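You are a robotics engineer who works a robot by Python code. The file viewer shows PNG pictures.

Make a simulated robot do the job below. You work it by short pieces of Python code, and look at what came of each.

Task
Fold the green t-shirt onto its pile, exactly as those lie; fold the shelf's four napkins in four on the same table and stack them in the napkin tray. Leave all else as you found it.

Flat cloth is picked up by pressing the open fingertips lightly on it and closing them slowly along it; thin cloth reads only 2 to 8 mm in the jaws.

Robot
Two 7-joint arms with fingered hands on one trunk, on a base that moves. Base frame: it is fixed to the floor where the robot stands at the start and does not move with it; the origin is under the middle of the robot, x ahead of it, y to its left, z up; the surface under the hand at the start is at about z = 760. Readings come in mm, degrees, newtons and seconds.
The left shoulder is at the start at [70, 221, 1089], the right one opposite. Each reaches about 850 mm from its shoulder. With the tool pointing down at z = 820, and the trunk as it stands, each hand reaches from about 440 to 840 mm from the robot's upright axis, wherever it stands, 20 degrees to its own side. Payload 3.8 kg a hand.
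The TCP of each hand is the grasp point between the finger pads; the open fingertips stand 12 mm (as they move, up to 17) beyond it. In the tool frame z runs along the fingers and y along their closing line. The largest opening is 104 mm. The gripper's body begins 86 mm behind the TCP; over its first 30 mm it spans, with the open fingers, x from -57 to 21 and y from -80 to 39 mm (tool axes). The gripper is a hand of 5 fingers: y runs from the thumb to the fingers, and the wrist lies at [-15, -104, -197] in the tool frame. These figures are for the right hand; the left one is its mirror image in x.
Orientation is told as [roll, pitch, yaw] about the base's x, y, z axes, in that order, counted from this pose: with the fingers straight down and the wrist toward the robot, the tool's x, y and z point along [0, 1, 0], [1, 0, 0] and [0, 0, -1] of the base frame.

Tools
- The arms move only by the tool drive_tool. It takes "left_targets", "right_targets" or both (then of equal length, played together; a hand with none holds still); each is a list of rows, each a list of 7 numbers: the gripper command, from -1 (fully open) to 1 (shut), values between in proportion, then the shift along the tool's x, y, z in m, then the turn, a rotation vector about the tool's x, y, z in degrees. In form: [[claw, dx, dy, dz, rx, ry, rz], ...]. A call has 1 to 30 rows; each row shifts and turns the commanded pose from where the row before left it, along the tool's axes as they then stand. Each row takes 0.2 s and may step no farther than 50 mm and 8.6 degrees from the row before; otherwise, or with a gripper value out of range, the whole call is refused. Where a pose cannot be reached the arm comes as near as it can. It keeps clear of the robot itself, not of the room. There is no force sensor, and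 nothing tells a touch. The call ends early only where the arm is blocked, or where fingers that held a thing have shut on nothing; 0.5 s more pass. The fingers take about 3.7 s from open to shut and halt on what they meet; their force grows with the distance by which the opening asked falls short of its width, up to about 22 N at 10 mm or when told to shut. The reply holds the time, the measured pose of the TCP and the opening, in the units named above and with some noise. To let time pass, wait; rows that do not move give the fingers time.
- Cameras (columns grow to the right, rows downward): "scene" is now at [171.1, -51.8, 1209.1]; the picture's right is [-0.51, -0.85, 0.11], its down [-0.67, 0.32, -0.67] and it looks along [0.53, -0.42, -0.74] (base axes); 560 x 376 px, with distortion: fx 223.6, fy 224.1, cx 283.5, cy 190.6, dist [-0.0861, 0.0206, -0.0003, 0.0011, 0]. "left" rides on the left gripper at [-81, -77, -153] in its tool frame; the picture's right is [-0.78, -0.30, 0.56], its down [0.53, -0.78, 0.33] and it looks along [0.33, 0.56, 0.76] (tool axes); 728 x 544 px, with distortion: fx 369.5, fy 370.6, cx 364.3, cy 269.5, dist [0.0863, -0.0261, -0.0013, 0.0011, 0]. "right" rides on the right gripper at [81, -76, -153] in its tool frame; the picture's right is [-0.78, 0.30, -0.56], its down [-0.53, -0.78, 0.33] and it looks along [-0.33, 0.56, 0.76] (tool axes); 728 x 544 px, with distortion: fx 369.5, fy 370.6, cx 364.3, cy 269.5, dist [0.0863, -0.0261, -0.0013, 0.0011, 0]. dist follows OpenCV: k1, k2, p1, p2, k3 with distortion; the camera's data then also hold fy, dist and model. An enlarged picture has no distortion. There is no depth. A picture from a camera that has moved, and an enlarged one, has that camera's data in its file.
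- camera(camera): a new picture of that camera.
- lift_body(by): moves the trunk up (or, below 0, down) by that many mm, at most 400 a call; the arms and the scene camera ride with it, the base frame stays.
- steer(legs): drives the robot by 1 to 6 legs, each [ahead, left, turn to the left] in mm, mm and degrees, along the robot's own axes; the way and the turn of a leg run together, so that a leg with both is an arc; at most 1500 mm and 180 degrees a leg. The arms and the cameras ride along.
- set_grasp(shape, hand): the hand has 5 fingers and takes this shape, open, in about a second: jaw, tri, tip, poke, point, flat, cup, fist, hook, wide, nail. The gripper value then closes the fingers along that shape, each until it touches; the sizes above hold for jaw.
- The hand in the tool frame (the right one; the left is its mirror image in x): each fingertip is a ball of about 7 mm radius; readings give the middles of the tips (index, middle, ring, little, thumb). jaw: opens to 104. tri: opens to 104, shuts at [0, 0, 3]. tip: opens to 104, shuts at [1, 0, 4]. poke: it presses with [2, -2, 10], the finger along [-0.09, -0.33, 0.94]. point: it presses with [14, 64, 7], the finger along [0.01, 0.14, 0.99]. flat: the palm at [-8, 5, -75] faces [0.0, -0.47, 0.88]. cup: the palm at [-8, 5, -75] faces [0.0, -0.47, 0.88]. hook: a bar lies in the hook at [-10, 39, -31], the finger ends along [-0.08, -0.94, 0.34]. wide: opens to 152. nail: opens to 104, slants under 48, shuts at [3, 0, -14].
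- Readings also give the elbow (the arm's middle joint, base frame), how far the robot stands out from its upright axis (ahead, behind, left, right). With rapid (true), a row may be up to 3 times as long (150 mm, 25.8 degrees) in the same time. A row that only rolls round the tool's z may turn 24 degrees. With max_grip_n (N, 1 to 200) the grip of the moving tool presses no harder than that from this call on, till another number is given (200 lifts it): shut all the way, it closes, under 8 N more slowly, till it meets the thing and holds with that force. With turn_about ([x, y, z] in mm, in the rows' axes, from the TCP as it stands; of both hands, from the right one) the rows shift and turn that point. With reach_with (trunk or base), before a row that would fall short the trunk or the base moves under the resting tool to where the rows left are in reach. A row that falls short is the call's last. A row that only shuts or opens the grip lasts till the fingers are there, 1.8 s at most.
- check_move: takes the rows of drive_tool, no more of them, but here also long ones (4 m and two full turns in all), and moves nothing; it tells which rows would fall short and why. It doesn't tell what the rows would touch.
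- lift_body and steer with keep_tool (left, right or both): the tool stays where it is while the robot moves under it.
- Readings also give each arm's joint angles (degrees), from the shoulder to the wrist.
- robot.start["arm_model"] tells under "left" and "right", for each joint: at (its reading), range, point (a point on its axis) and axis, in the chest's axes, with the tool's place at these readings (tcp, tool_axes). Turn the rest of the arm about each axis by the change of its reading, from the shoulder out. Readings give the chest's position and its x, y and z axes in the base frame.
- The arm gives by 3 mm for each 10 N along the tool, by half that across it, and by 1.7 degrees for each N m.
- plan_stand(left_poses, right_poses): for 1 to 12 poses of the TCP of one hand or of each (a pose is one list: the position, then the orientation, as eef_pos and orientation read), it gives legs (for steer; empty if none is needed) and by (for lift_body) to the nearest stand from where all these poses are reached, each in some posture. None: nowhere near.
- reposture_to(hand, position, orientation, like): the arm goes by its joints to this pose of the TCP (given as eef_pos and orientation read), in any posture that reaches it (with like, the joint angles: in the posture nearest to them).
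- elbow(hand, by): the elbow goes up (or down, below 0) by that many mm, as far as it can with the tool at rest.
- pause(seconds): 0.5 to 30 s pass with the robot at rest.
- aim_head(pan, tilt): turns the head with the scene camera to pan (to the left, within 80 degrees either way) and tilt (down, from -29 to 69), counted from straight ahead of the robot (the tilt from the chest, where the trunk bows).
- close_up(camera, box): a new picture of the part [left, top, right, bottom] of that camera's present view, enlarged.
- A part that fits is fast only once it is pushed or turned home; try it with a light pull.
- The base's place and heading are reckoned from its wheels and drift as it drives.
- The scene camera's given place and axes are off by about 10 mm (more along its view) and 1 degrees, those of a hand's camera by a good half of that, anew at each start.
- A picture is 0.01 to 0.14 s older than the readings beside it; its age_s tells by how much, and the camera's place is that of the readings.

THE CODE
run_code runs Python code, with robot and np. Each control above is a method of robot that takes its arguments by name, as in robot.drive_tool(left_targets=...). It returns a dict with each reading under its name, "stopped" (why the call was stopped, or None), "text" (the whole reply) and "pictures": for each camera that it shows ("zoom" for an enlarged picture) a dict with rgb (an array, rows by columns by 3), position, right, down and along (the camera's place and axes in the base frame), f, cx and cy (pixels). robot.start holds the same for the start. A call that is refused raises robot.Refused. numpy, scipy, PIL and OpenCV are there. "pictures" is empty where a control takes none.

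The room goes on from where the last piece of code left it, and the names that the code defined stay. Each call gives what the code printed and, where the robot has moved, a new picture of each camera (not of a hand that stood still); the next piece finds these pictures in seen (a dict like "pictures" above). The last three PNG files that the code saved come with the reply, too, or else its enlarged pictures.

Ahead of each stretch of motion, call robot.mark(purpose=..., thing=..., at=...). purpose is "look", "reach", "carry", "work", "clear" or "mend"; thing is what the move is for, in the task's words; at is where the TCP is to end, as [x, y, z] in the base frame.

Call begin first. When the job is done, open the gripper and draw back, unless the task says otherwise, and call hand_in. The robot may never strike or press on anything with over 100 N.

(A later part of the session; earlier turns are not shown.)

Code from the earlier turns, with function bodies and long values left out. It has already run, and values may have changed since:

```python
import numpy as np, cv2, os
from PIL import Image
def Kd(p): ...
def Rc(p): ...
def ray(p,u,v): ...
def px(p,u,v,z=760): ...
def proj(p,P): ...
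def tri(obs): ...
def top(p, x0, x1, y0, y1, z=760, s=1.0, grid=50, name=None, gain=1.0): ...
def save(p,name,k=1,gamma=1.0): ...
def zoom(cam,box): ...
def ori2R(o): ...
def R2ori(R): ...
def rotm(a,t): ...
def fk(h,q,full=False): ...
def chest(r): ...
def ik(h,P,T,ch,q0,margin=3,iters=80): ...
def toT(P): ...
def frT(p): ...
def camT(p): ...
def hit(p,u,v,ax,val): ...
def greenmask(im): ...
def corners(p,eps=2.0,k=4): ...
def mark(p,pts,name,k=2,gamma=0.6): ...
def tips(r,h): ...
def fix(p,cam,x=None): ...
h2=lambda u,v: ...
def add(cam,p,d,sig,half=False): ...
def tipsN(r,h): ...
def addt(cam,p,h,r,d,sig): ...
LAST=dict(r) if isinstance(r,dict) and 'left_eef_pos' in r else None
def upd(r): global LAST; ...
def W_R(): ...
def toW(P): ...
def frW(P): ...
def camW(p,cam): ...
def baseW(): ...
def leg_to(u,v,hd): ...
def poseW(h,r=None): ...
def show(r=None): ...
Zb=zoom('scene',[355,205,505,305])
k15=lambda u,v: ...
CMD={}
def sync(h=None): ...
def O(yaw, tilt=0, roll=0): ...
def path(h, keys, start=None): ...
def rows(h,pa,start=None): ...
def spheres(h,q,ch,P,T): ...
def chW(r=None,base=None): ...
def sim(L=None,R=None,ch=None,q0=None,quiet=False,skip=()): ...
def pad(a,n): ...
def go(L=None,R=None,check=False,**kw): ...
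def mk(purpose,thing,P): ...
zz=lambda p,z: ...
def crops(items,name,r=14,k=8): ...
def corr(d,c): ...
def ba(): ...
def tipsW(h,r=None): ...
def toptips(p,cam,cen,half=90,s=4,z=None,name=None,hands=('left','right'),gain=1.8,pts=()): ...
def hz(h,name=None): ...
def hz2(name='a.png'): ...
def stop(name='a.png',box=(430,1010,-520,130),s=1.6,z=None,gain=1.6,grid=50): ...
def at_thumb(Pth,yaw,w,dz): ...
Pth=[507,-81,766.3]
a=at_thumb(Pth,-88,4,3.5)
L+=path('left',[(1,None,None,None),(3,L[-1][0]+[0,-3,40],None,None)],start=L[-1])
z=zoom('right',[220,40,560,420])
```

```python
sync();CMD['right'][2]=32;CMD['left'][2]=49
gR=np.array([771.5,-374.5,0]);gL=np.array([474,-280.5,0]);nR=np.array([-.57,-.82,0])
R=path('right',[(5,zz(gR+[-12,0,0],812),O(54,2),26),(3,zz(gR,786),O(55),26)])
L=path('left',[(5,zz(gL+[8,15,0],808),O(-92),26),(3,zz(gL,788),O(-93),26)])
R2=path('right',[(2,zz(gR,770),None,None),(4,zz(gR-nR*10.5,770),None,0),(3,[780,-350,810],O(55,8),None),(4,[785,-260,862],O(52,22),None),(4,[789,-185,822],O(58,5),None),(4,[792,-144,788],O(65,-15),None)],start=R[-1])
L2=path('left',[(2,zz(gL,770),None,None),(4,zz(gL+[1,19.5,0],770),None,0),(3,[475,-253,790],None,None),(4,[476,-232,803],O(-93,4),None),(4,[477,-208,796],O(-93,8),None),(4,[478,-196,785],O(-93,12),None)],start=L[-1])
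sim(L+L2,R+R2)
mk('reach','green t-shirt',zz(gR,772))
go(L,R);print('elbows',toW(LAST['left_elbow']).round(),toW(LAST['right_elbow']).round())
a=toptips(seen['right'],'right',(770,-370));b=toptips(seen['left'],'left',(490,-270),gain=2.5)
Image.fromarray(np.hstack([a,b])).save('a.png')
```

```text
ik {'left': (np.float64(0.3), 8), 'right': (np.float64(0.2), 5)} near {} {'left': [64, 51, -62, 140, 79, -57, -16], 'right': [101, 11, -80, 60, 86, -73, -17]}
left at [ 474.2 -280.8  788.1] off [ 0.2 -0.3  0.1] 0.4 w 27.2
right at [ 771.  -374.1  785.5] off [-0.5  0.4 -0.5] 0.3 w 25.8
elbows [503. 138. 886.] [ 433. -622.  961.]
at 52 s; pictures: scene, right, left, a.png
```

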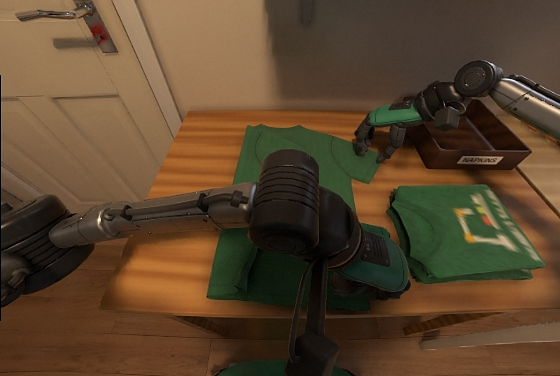

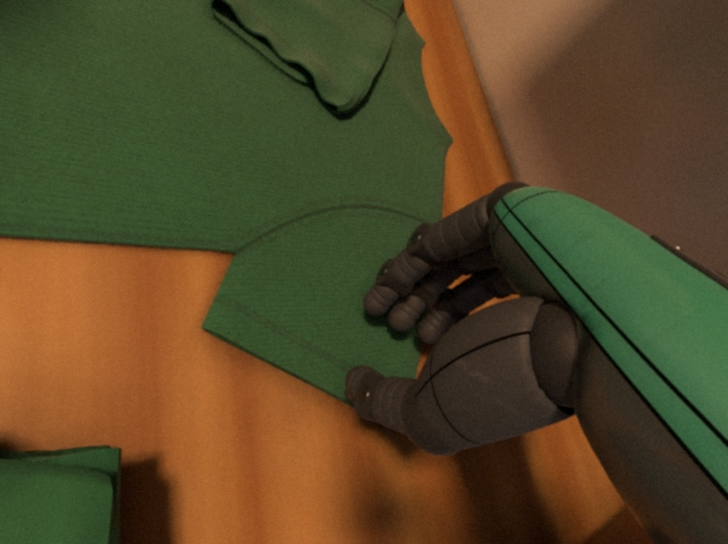

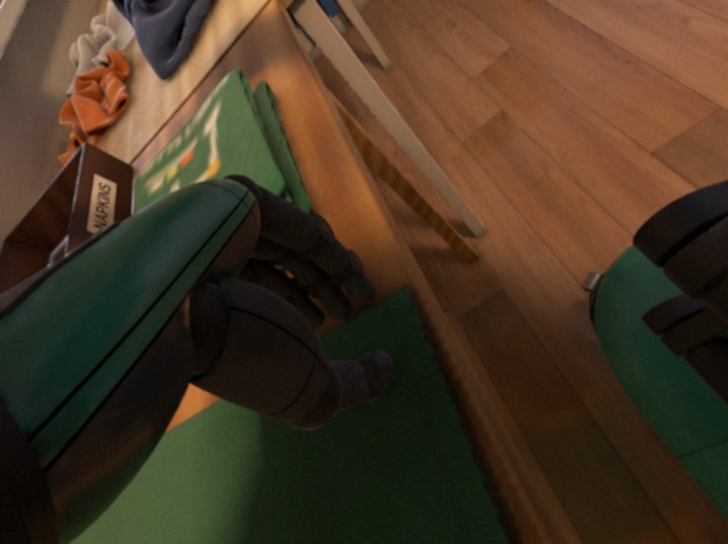

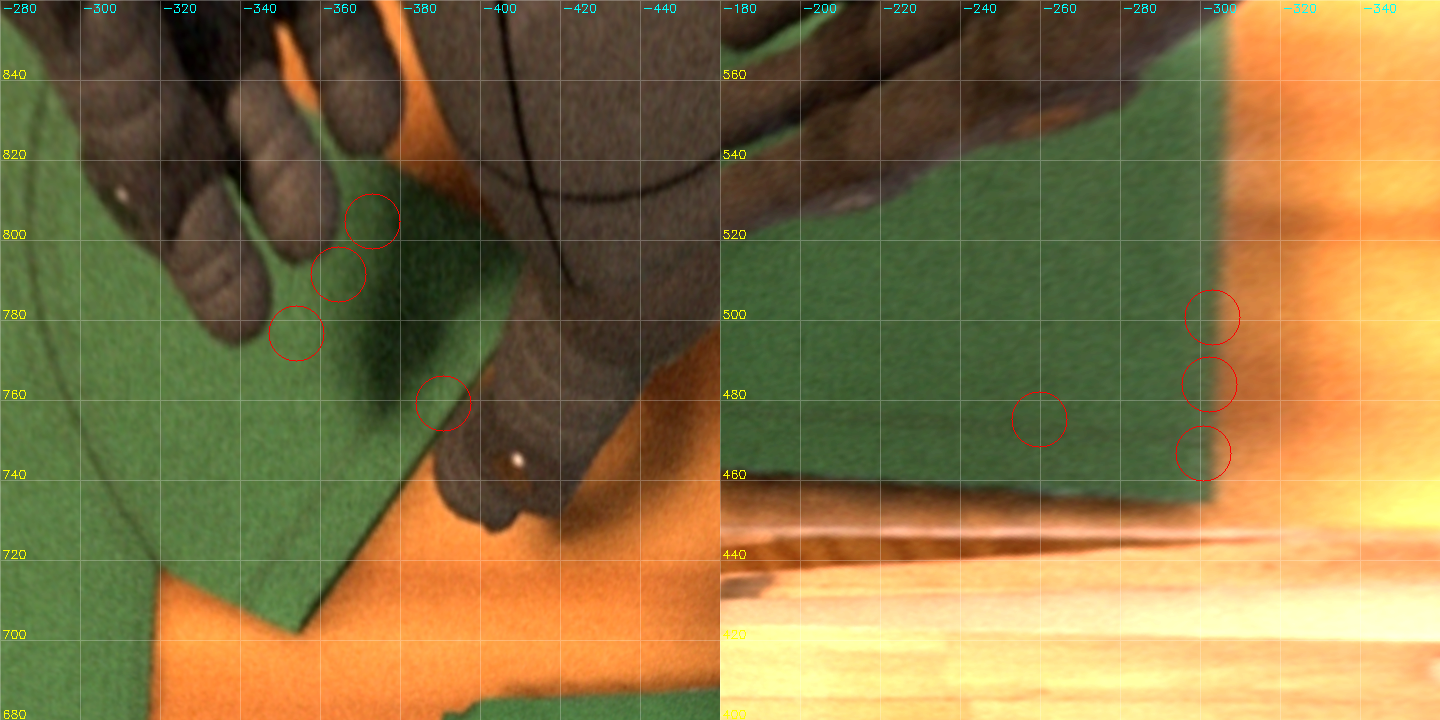

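```python
def pic(c): return robot.camera(camera=c)['pictures'][c]
go(path('left',[(4,zz(gL,770),None,None)]),path('right',[(4,zz(gR,769.5),None,None)]))
def closing(h,shift,z=None,w_end=4,step=4.5,hold=3):
    P,T,w=CMD[h];n=int(np.ceil((w-w_end)/step));P1=P+np.array(shift,float)
    if z: P1[2]=z
    pa=path(h,[(n,P1,None,w_end)]);return pa+[[P1,T,0.]]*hold
zl_=poseW('left')[0][2]-2.3;zr_=poseW('right')[0][2]-2.3
print(zl_,zr_)
if LAST and poseW('left')[0][2]-770>1 and poseW('right')[0][2]-769.5>1:
    mk('work','green t-shirt',zz(gR-nR*10.5,770))
    go(closing('left',[1,19.5,0],zl_),closing('right',-nR*10.5,zr_))
hz2()
```

```text
left at [ 474.2 -281.3  771.4] off [ 0.2 -0.8  1.4] 0.3 w 27.2
right at [ 771.6 -374.3  774.5] off [0.1 0.2 5. ] 0.2 w 26.4
769.1 772.2
left at [ 475.  -261.4  771.4] off [-0.  -0.4  2.3] 0.5 w 4.4
right at [ 777.6 -365.7  774. ] off [0.1 0.2 1.8] 0.2 w 5.4
at 55 s; pictures: scene, right, left, a.png
```

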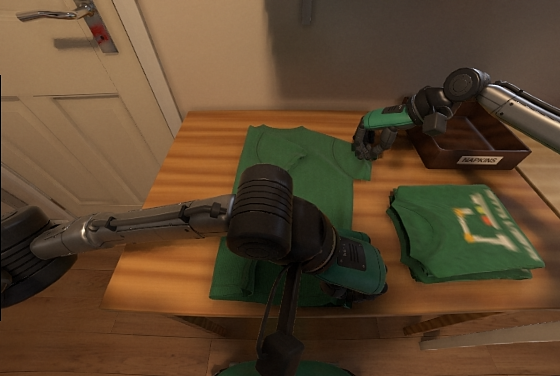

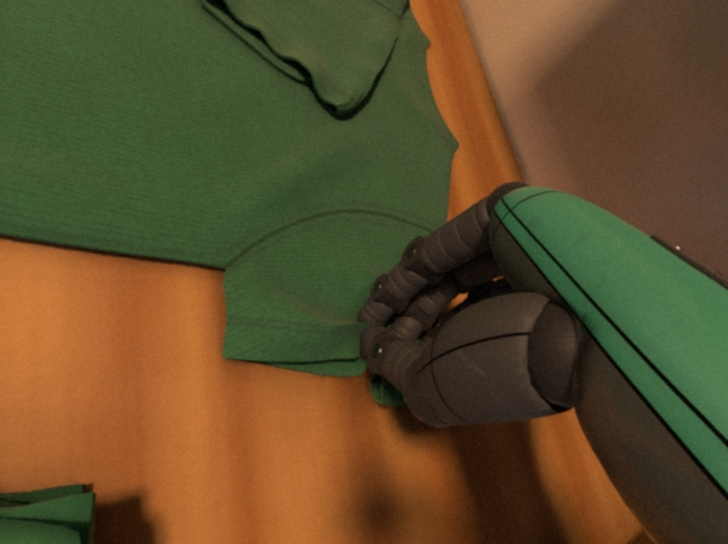

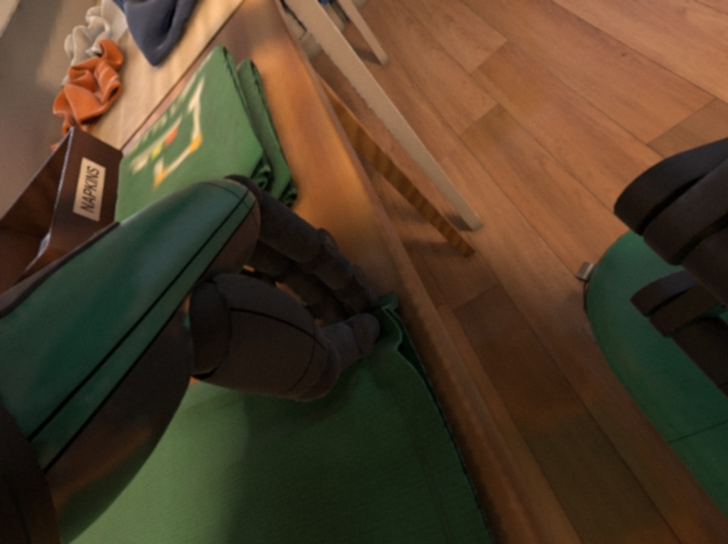

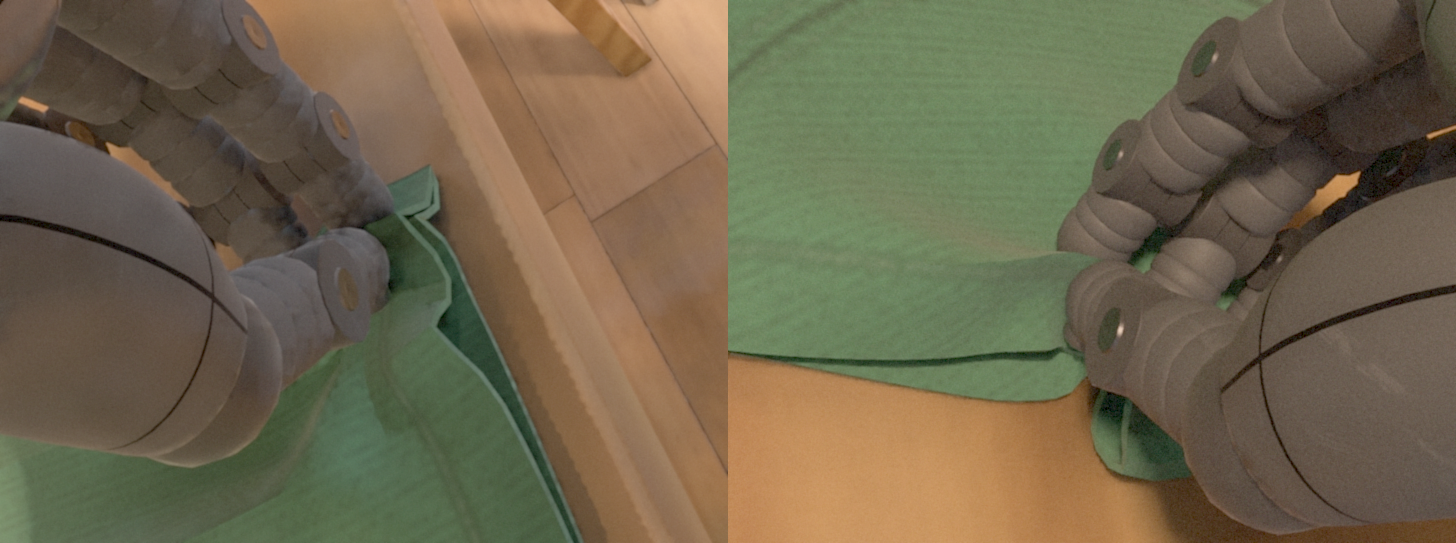

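```python
R=path('right',[(3,[780,-350,812],O(55,8),None),(4,[785,-260,862],O(52,22),None),(4,[788,-185,826],O(58,5),None),(4,[790,-146,793],O(65,-15),None)])
L=path('left',[(3,[475,-255,790],None,None),(4,[476,-233,803],O(-93,4),None),(4,[477,-209,796],O(-93,8),None),(4,[478,-197,785],O(-93,12),None)])
sim(L,R)
mk('work','green t-shirt',[790,-146,793])
go(L,R);hz2('b.png');stop('a.png');print('elbows',toW(LAST['left_elbow']).round(),toW(LAST['right_elbow']).round())
```

```text
ik {'left': (np.float64(0.3), 8), 'right': (np.float64(0.3), 0)} near {('right', 'shelf'): (33, 12, 'wrist')} {'left': [65, 51, -63, 140, 79, -56, -15], 'right': [100, 11, -79, 62, 85, -74, -17]}
left at [ 478.5 -197.1  785.1] off [ 0.5 -0.1  0.1] 0.3 w 3.2
right at [ 790.6 -146.1  793.5] off [ 0.6 -0.1  0.5] 0.3 w 0.4
elbows [418. 257. 891.] [ 546. -425.  987.]
at 60 s; pictures: scene, right, left, b.png, a.png
```

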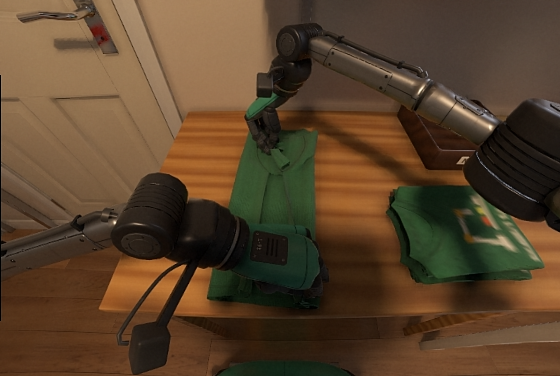

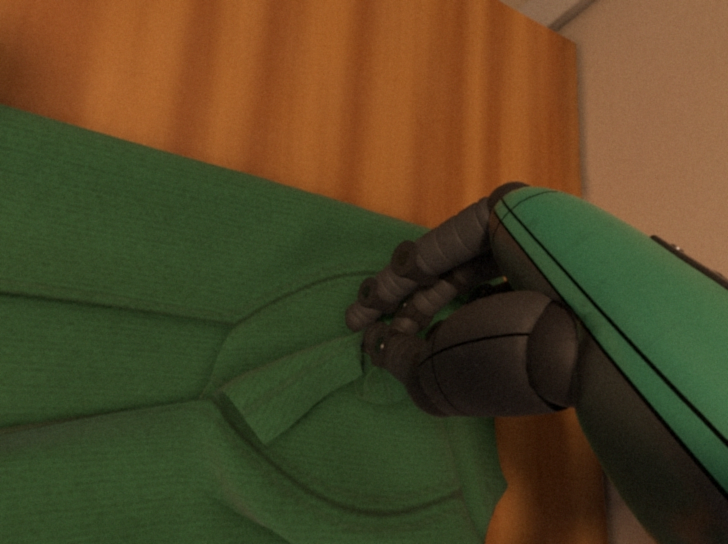

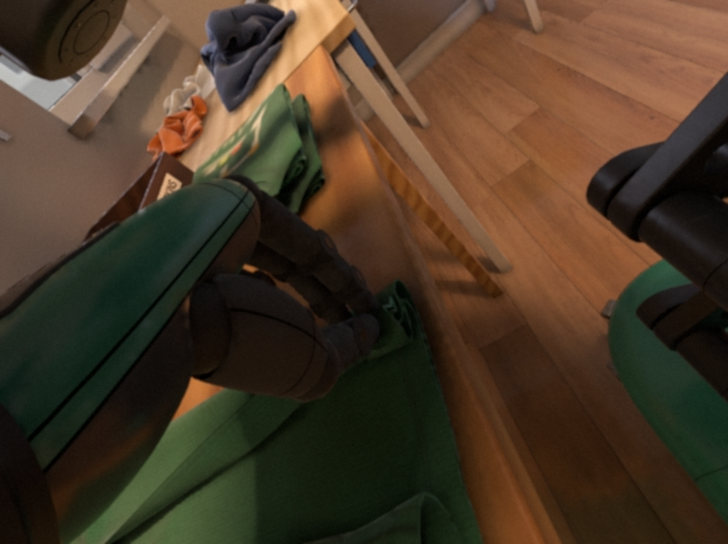

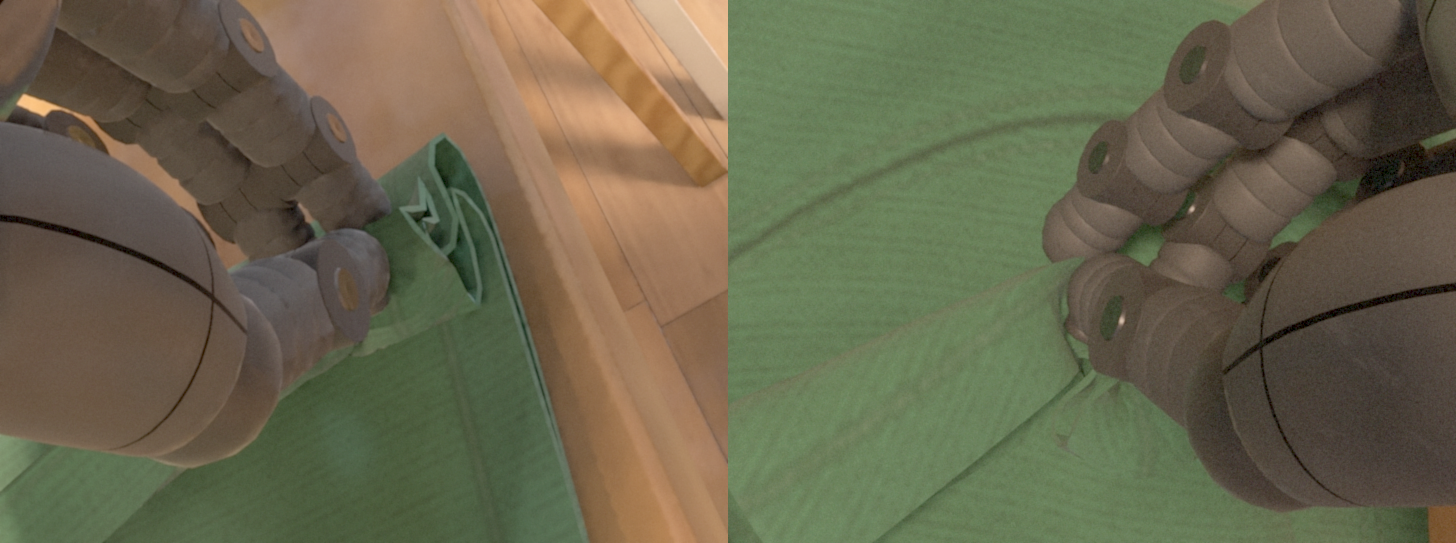

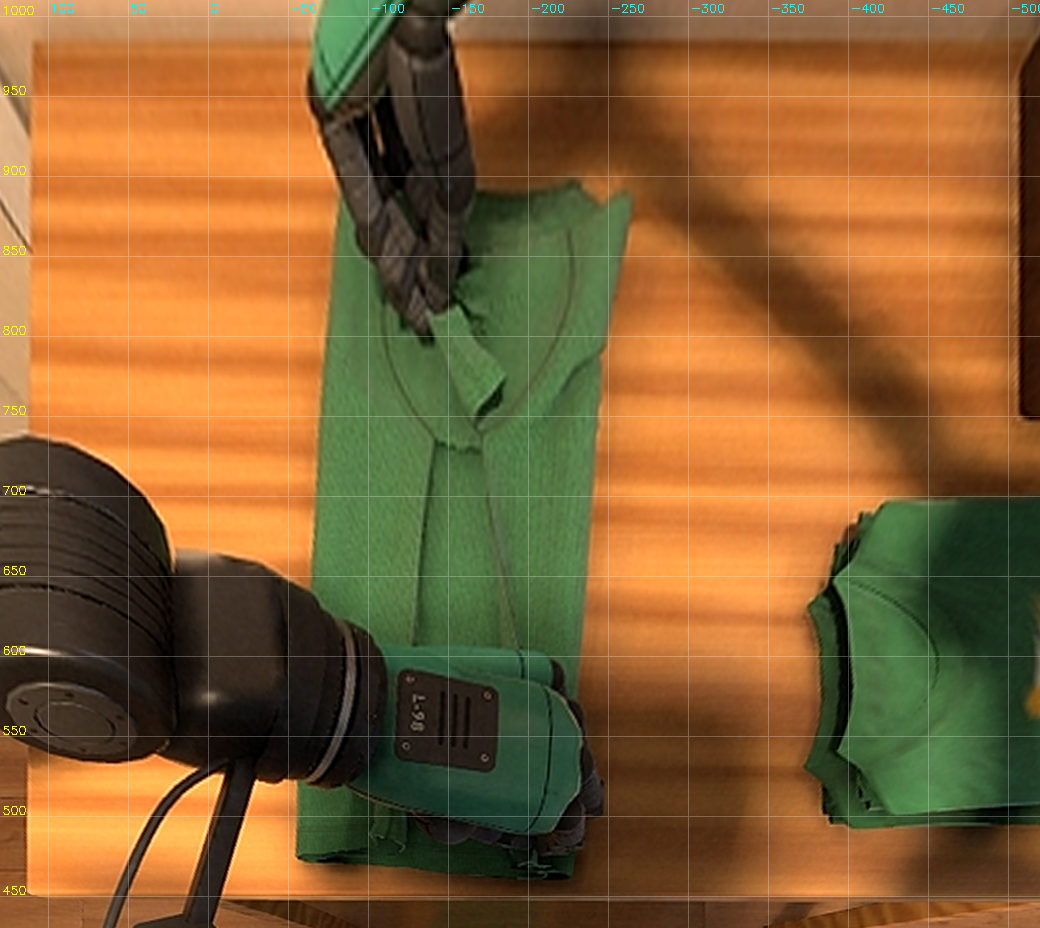

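```python
R=path('right',[(4,[791,-143,793],O(70,-6),22),(3,[786,-150,815],O(80,4),22)])
L=path('left',[(4,[478,-196,786],O(-93,4),22),(3,[480,-200,815],O(-93,-2),22)])
sim(L,R)
mk('clear','green t-shirt',[786,-150,815])
go(L,R);hz2('b.png');stop('a.png',box=(430,950,-330,0),s=2)
a=toptips(zoom('right',[150,230,500,530]),'right',(780,-160),z=768);b=toptips(zoom('left',[230,200,530,480]),'left',(510,-190),z=765,gain=2.5)
Image.fromarray(np.hstack([a,b])).save('c.png')
```

```text
ik {'left': (np.float64(0.3), 0), 'right': (np.float64(0.0), 6)} near {} {'left': [78, 39, -65, 137, 79, -75, -2], 'right': [93, 21, -68, 71, 96, -67, -38]}
left at [ 479.9 -200.4  814.8] off [-0.1 -0.4 -0.2] 0.3 w 20.4
right at [ 786.7 -150.   815. ] off [0.7 0.  0. ] 0.4 w 23.6
at 62 s; pictures: scene, right, left, b.png, a.png, c.png
```

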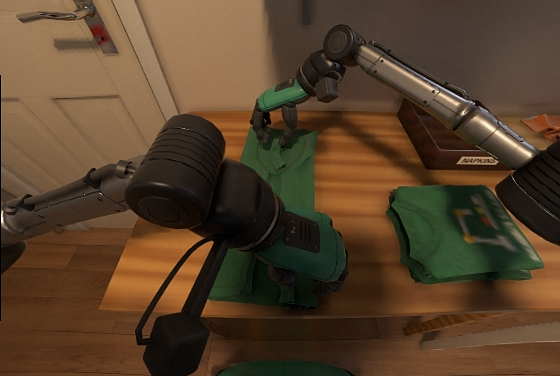

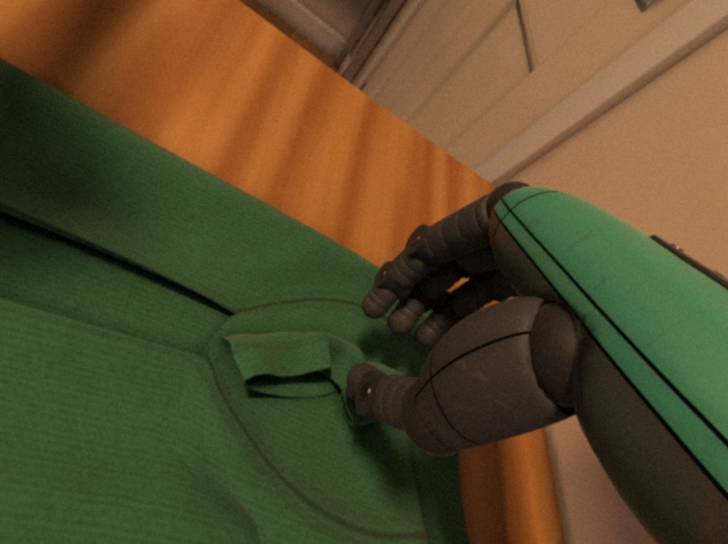

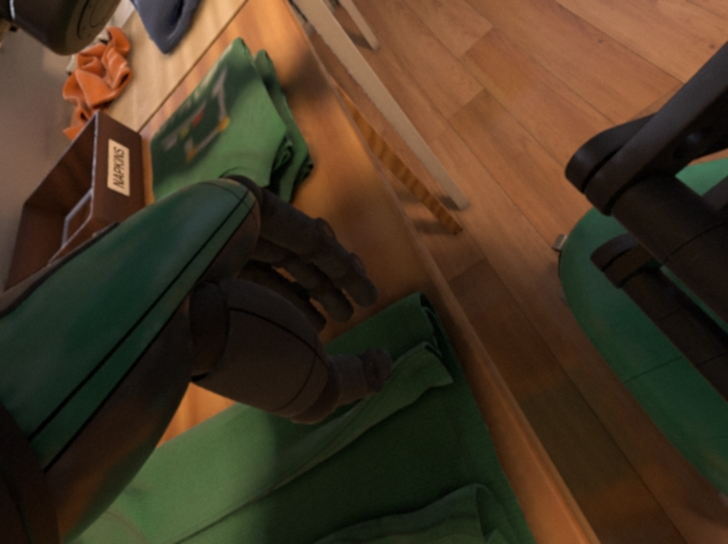

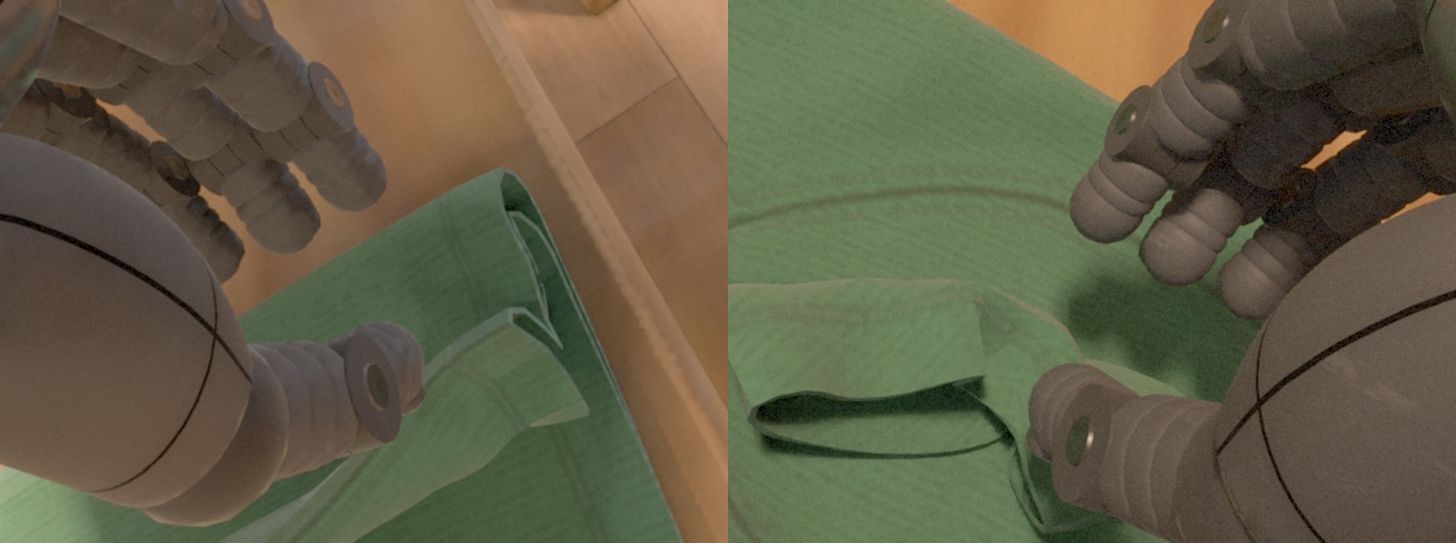

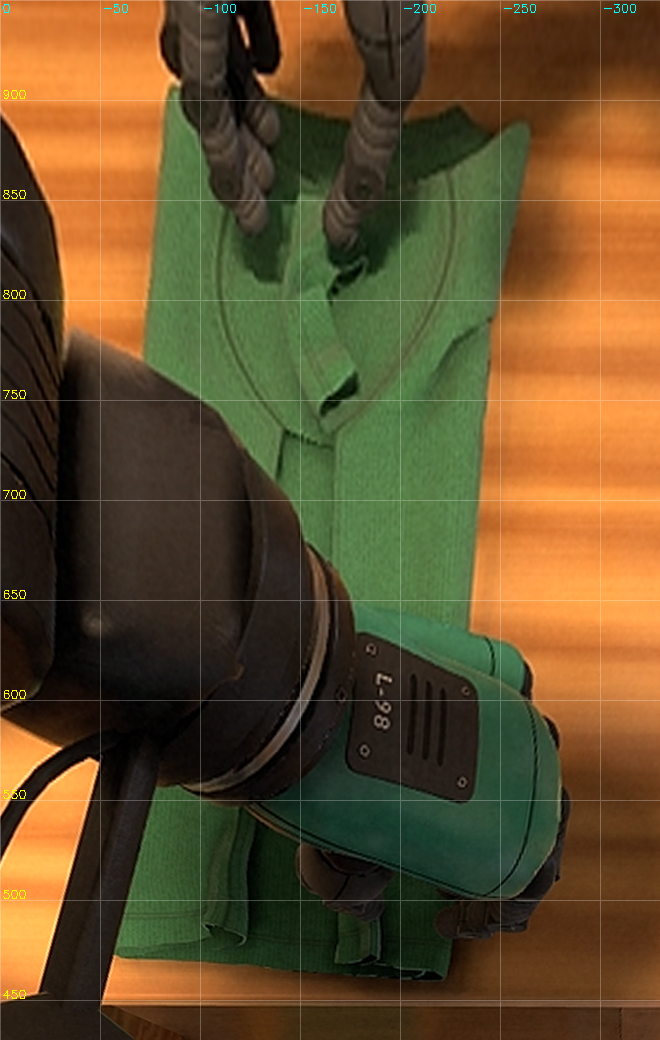

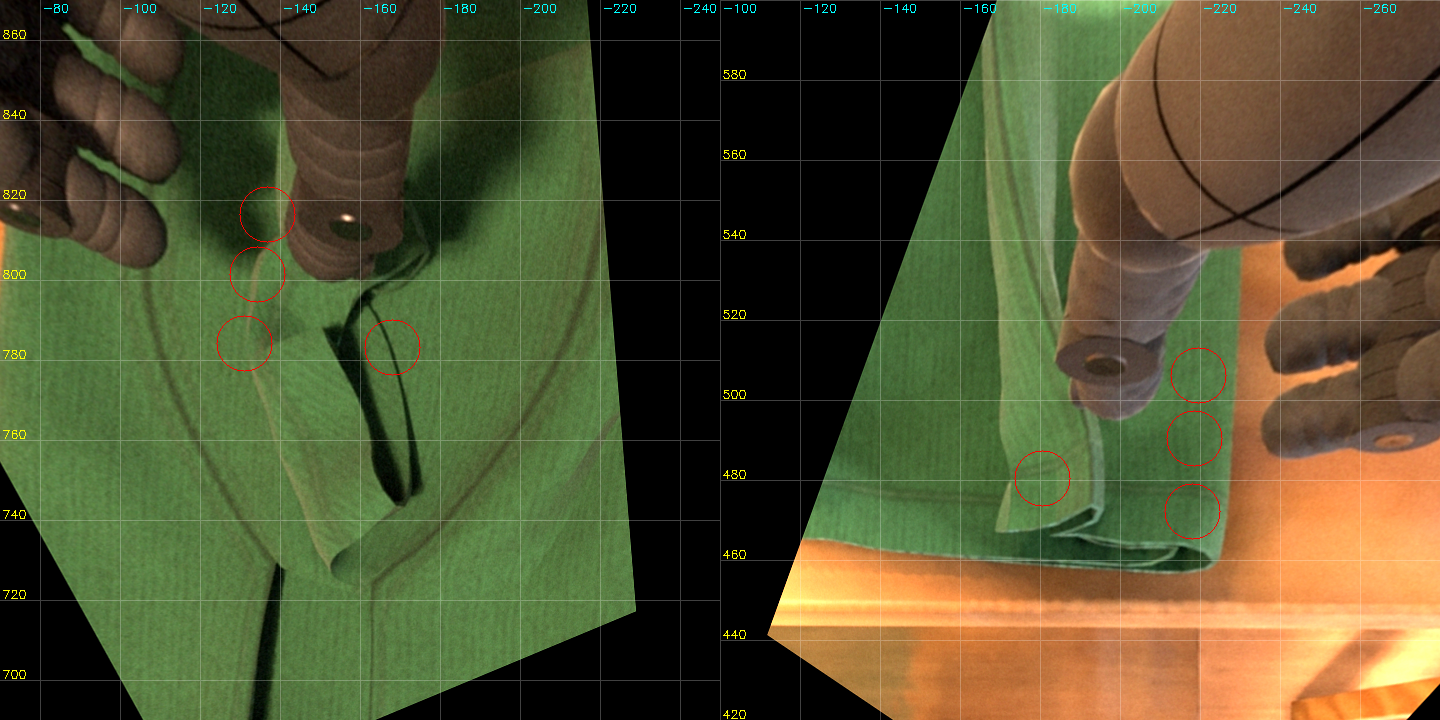

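```python
Pth=[768,-207,769.8];a=at_thumb(Pth,92,4,3)
R=path('right',[(4,a[0]+[0,4,28],a[1],4),(3,a[0],None,4)])
L=path('left',[(7,[560,-50,835],O(-60),36)])
sim(L,R)
mk('work','green t-shirt',a[0])
go(L,R);hz('right','b.png');print(tipsW('right').round(1))
```

```text
ik {'left': (np.float64(2.4), 4), 'right': (np.float64(0.1), 6)} near {} {'left': [72, 75, -50, 141, 86, -63, 3], 'right': [84, 28, -64, 71, 107, -70, -61]}
left at [559.8 -49.8 834.8] off [-0.2  0.2 -0.2] 0.1 w 33.8
right at [ 768.6 -198.1  777.6] off [0.9 0.2 2.8] 0.2 w 3.2
[[ 762.2 -189.9  774.3]
 [ 779.1 -189.6  776.2]
 [ 794.7 -193.   778.1]
 [ 811.7 -193.6  791.2]
 [ 767.9 -202.7  776.4]]
at 64 s; pictures: scene, right, left, b.png
```

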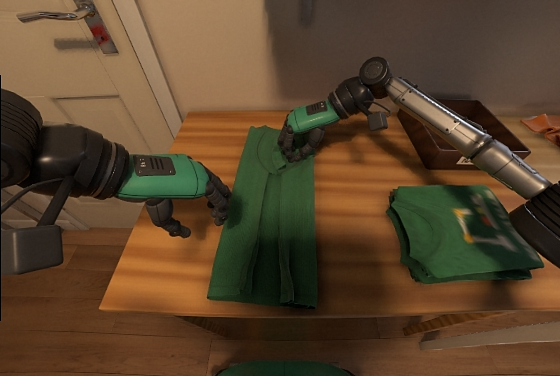

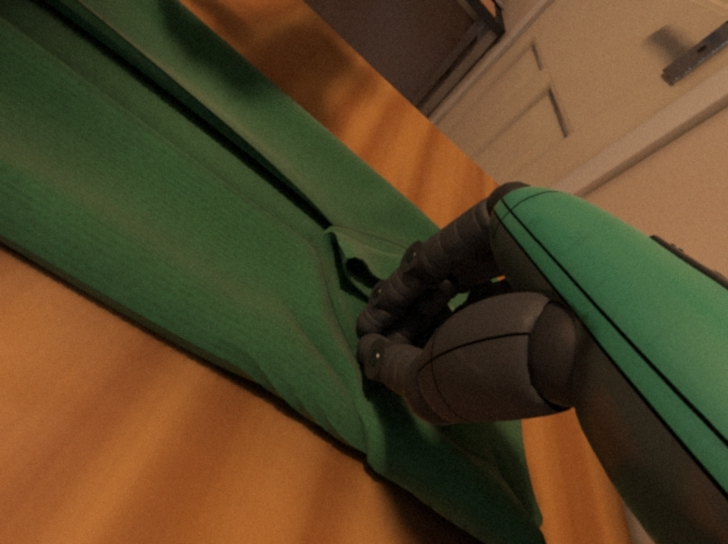

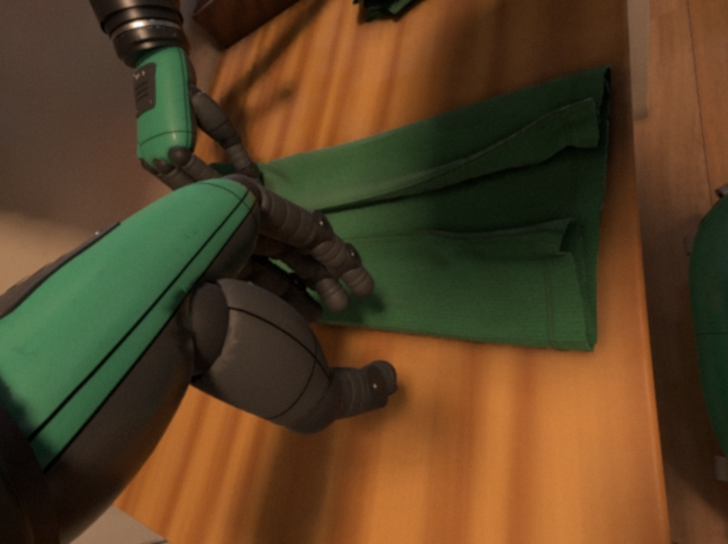

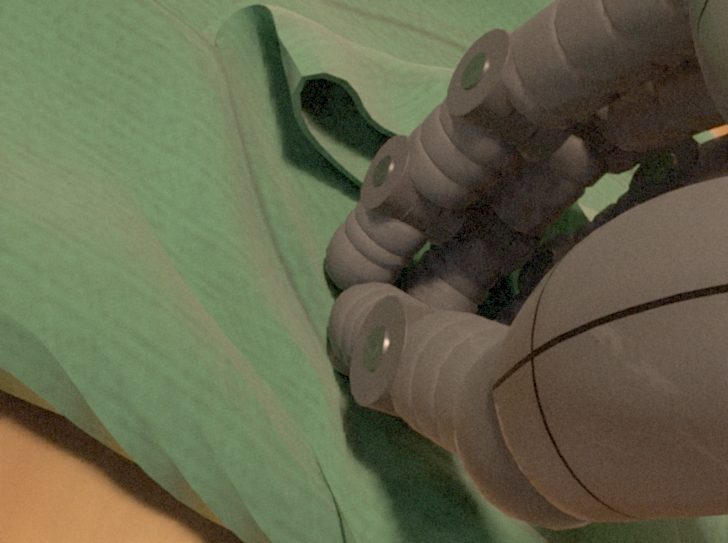

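```python
Pth=[768,-206,770.5]
go(None,[at_thumb(Pth,92,w,3.5) for w in (9,14,19,24,29,34)]);hz('right','a.png');print(tipsW('right').round(1))
t=tipsW('right')
if t[4,2]<t[0,2]+0.5:
    R=[at_thumb(Pth,92,w,3.5) for w in (39,44,49,54,59,64,69,74,79)]
    R+=path('right',[(1,None,None,None),(3,R[-1][0]+[-3,0,36],None,None)],start=R[-1])
    go(None,R);hz('right','b.png')
stop('c.png',box=(430,950,-330,0),s=2)
```

```text
right at [ 768.  -180.5  779.6] off [0.9 1.4 3.8] 0.1 w 38.8
[[ 761.3 -156.3  777.9]
 [ 777.9 -155.7  777.9]
 [ 794.  -155.1  781.6]
 [ 809.6 -153.7  794. ]
 [ 769.4 -211.1  775.3]]
right at [ 764.1 -159.6  811.9] off [ 0.8 -0.4  0.1] 0.2 w 76.8
at 70 s; pictures: scene, right, a.png, b.png, c.png
```

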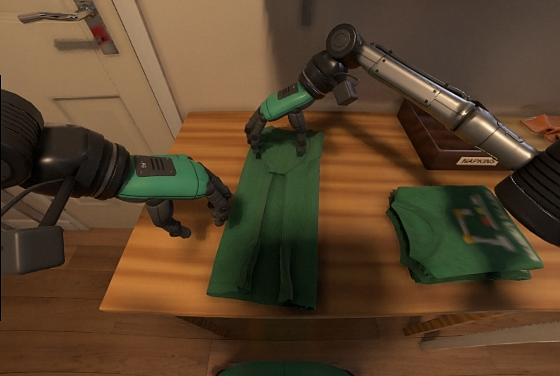

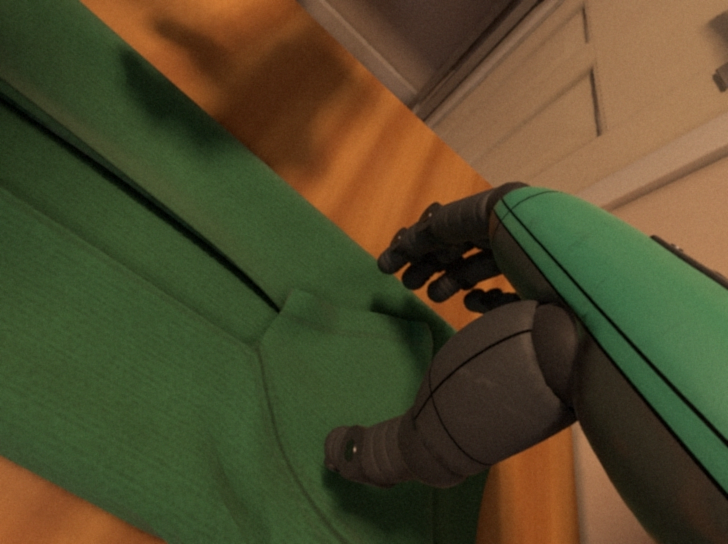

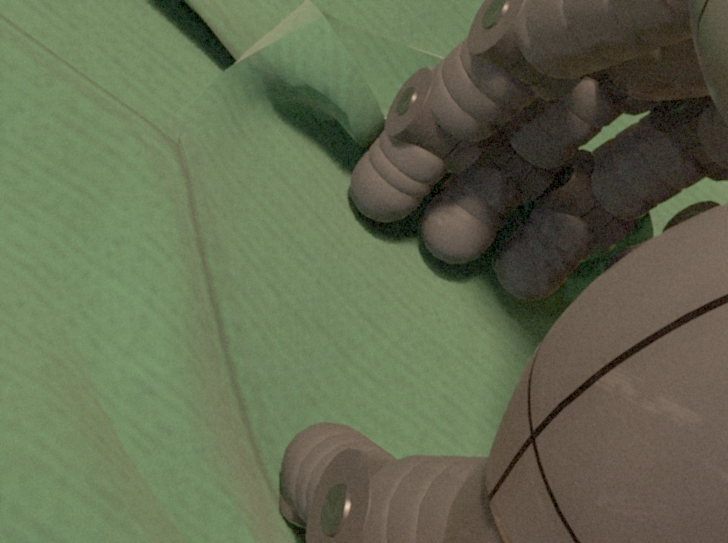

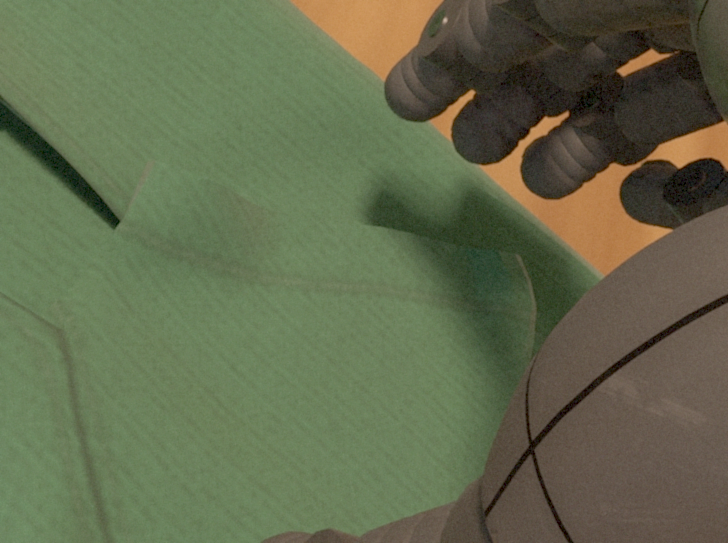

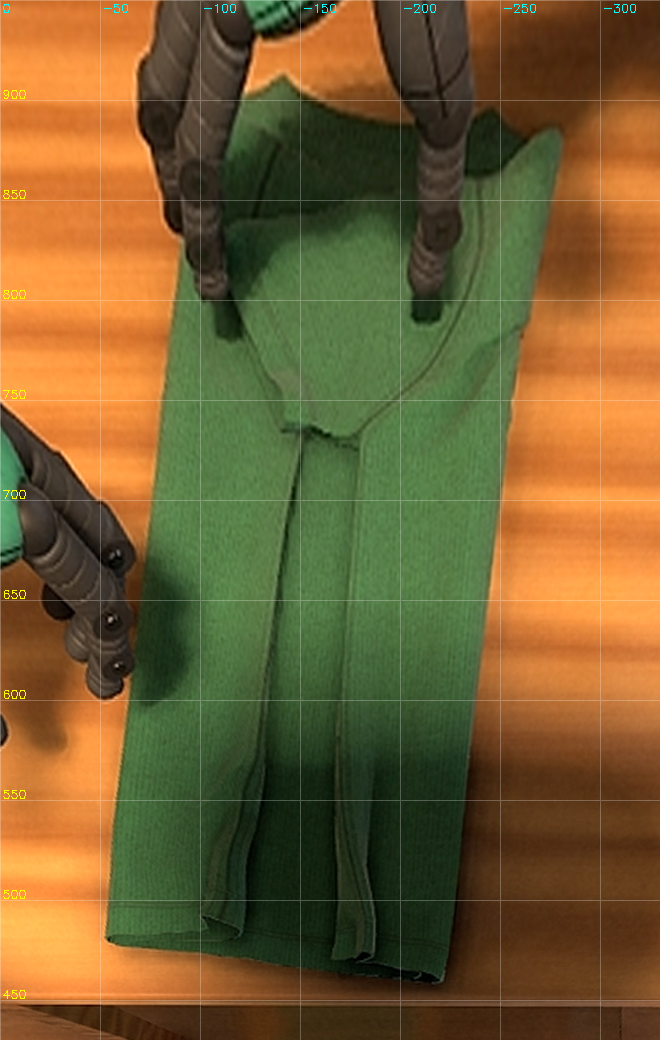

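```python
H0=np.array([470,-138,0.]);aa=np.array([.992,-.126,0]);bb=np.array([.126,.992,0]);ya=-7.2
SP=lambda s,t,z:H0+aa*s+bb*t+[0,0,z]
print(R2ori(O(0,0,8)),O(0,0,8)@[0,0,-100])
TL=O(ya-12,2,-8);TR=O(ya+12,2,8)
print('wristL',TL@[15,-104,-197],'wristR',TR@[-15,-104,-197])
L=path('left',[(7,SP(335,88,812),O(ya-25,5,-8),30),(4,SP(392,74,792),TL,30)])
R=path('right',[(5,SP(340,-75,818),O(40,5,4),50),(6,SP(392,-73,795),TR,30)])
sim(L,R);go(L,R,check=True)
```

```text
[8. 0. 0.] [  0.         -13.9173101   99.02680687]
wristL [-90.61453679  76.31620512 189.2480979 ] wristR [-106.74678293  -51.38367227  189.2480979 ]
ik {'left': (np.float64(0.0), 10), 'right': (np.float64(0.1), 4)} near {('right', 'shelf'): (33, 0, 'wrist'), 'arms': (16, 10, 'hand10', 'hand10')} {'left': [84, 26, -60, 75, 56, -63, 25], 'right': [93, 35, -76, 86, 54, -62, 52]}
Traceback (most recent call last):
  File "code44", line 9, in <module>
    sim(L,R);go(L,R,check=True)
             ~~^^^^^^^^^^^^^^^^
  File "code15", line 78, in go
    if not kw.get('rapid'): assert ms<=0.05 and mr<=8.6,(h,ms,mr,np.linalg.norm(a[:,1:4],axis=1).argmax(),np.linalg.norm(a[:,4:],axis=1).argmax())
                                   ^^^^^^^^^^^^^^^^^^^^
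AssertionError: ('right', np.float64(0.028257820241422548), np.float64(10.387483424182548), np.int64(0), np.int64(3))
at 70 s; pictures: none, as the robot has not moved
```

```python
L=path('left',[(9,SP(335,90,812),O(ya-25,5,-8),30),(4,SP(392,74,792),TL,30)])
R=path('right',[(7,SP(340,-75,818),O(40,5,4),45),(6,SP(392,-73,795),TR,30)])
sim(L,R);r=go(L,R,check=True)
if r['text'].startswith('every row'):
    mk('reach','green t-shirt',SP(392,74,773))
    go(L,R)
    a=toptips(pic('left'),'left',(860,-140),z=764);b=toptips(pic('right'),'right',(850,-240),z=764)
    Image.fromarray(np.hstack([a,b])).save('a.png');print(tipsW('left').round(1),tipsW('right').round(1))
```

```text
ik {'left': (np.float64(0.0), 12), 'right': (np.float64(0.0), 12)} near {('right', 'shelf'): (33, 0, 'wrist'), 'arms': (16, 12, 'hand10', 'hand10')} {'left': [84, 26, -60, 75, 56, -63, 25], 'right': [93, 35, -76, 86, 54, -62, 51]}
every row is in reach
left fingertips at the last pose, as now bent (base frame): [[810.0, -391.0, 790.0], [820.0, -377.0, 787.0], [831.0, -364.0, 788.0], [841.0, -352.0, 799.0], [773.0, -356.0, 788.0]]
right fingertips at the last pose, as now bent (base frame): [[778.0, -509.0, 794.0], [775.0, -526.0, 791.0], [771.0, -542.0, 793.0], [765.0, -558.0, 804.0], [686.0, -494.0, 791.0]]
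left at [ 868.5 -113.2  791.9] off [ 0.3  0.8 -0.1] 0.2 w 29.6
right at [ 849.7 -259.6  795.2] off [0.  0.2 0.2] 0.4 w 31.6
[[ 887.  -125.6  789.4]
 [ 892.8 -110.5  787.2]
 [ 898.5  -95.5  788.8]
 [ 905.9  -79.7  799. ]
 [ 847.3 -106.7  788.2]] [[ 870.4 -251.8  793. ]
 [ 873.8 -268.1  791.2]
 [ 872.8 -284.6  791.8]
 [ 877.6 -301.9  801.8]
 [ 827.4 -260.8  791.4]]
at 73 s; pictures: scene, right, left, a.png
```

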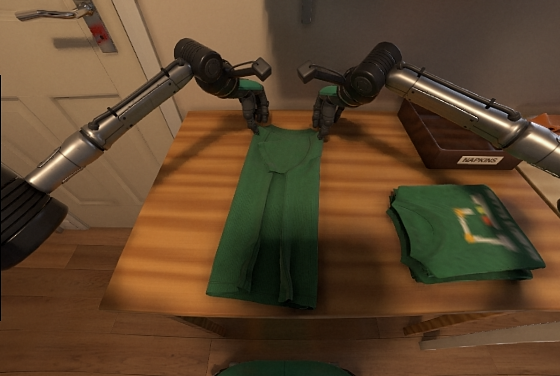

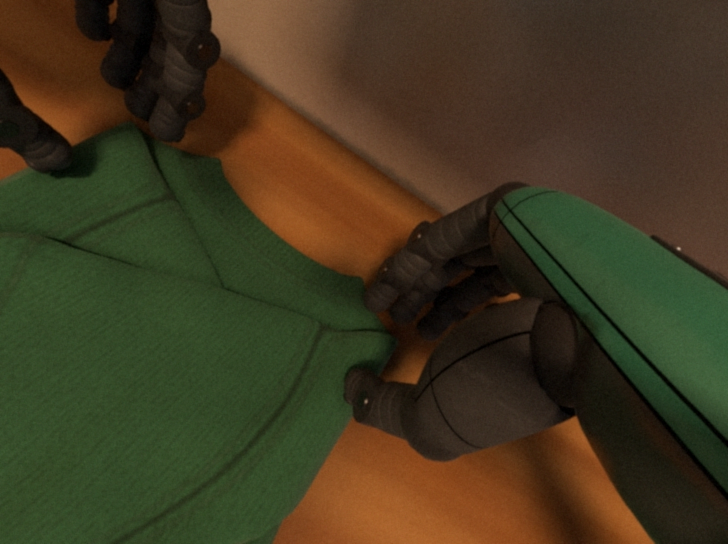

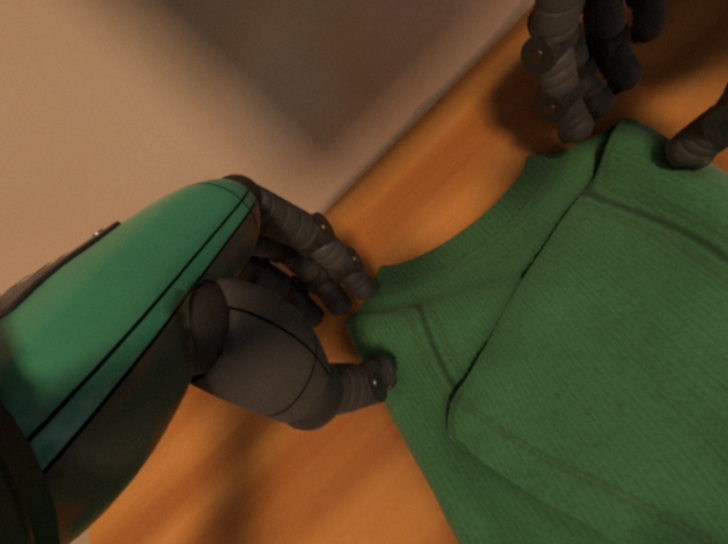

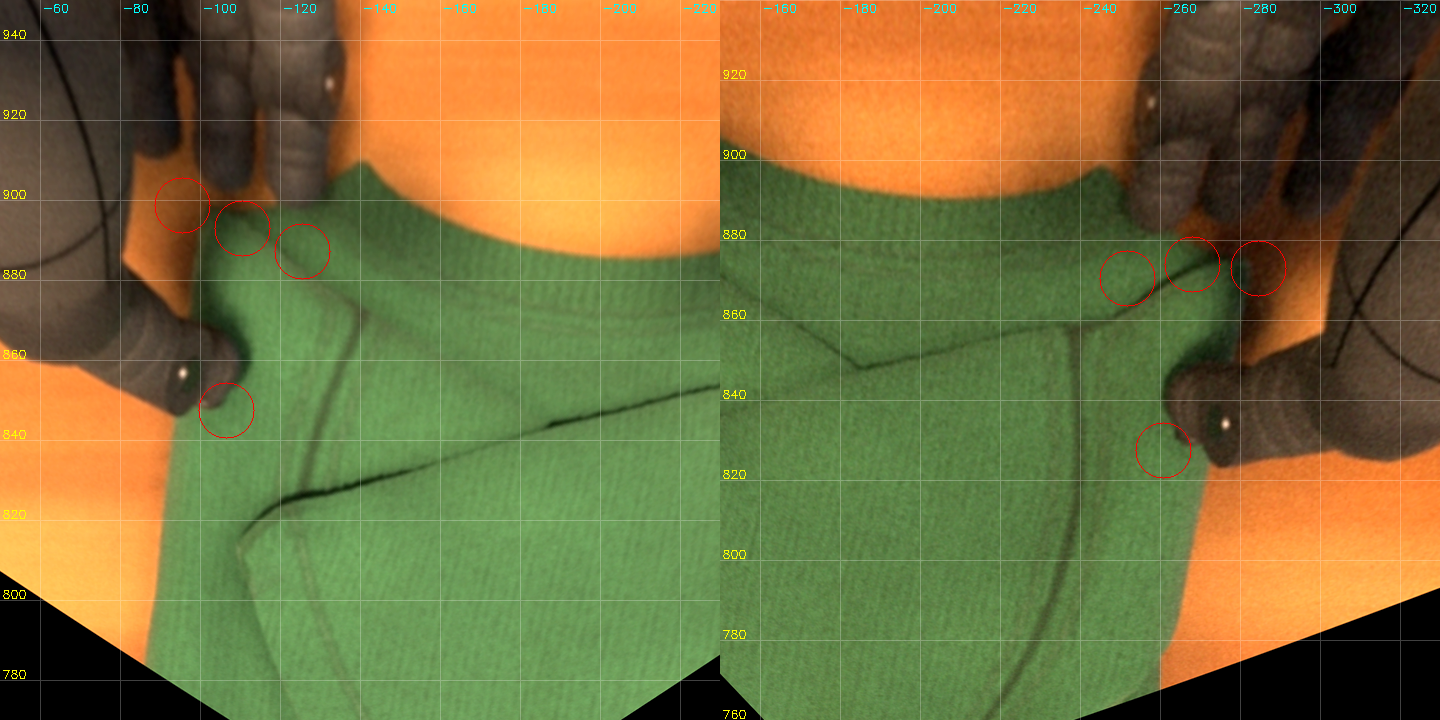

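```python
gL=np.array([865,-115.5,770.5]);gR=np.array([846,-259.5,773.5])
go(path('left',[(4,gL,None,None)]),path('right',[(4,gR,None,None)]))
ol=poseW('left')[0][2];or_=poseW('right')[0][2];print(tipsW('left')[:,2].round(1),tipsW('right')[:,2].round(1))
if ol-gL[2]>1 and or_-gR[2]>1:
    mk('work','green t-shirt',gL)
    go(closing('left',[0,0,0],ol-2.5),closing('right',[0,0,0],or_-2.5))
hz2()
```

```text
left at [ 864.8 -114.8  773.7] off [-0.2  0.7  3.2] 0.3 w 29.6
right at [ 845.9 -259.9  777.4] off [-0.1 -0.4  3.9] 0.3 w 31.4
[771.2 769.1 770.6 780.9 769.8] [775.3 772.7 774.1 784.1 773.9]
left at [ 865.2 -114.7  771.4] off [0.2 0.8 0.2] 0.2 w 6.2
right at [ 846.1 -259.7  776.3] off [ 0.1 -0.2  1.4] 0.3 w 6.4
at 77 s; pictures: scene, right, left, a.png
```

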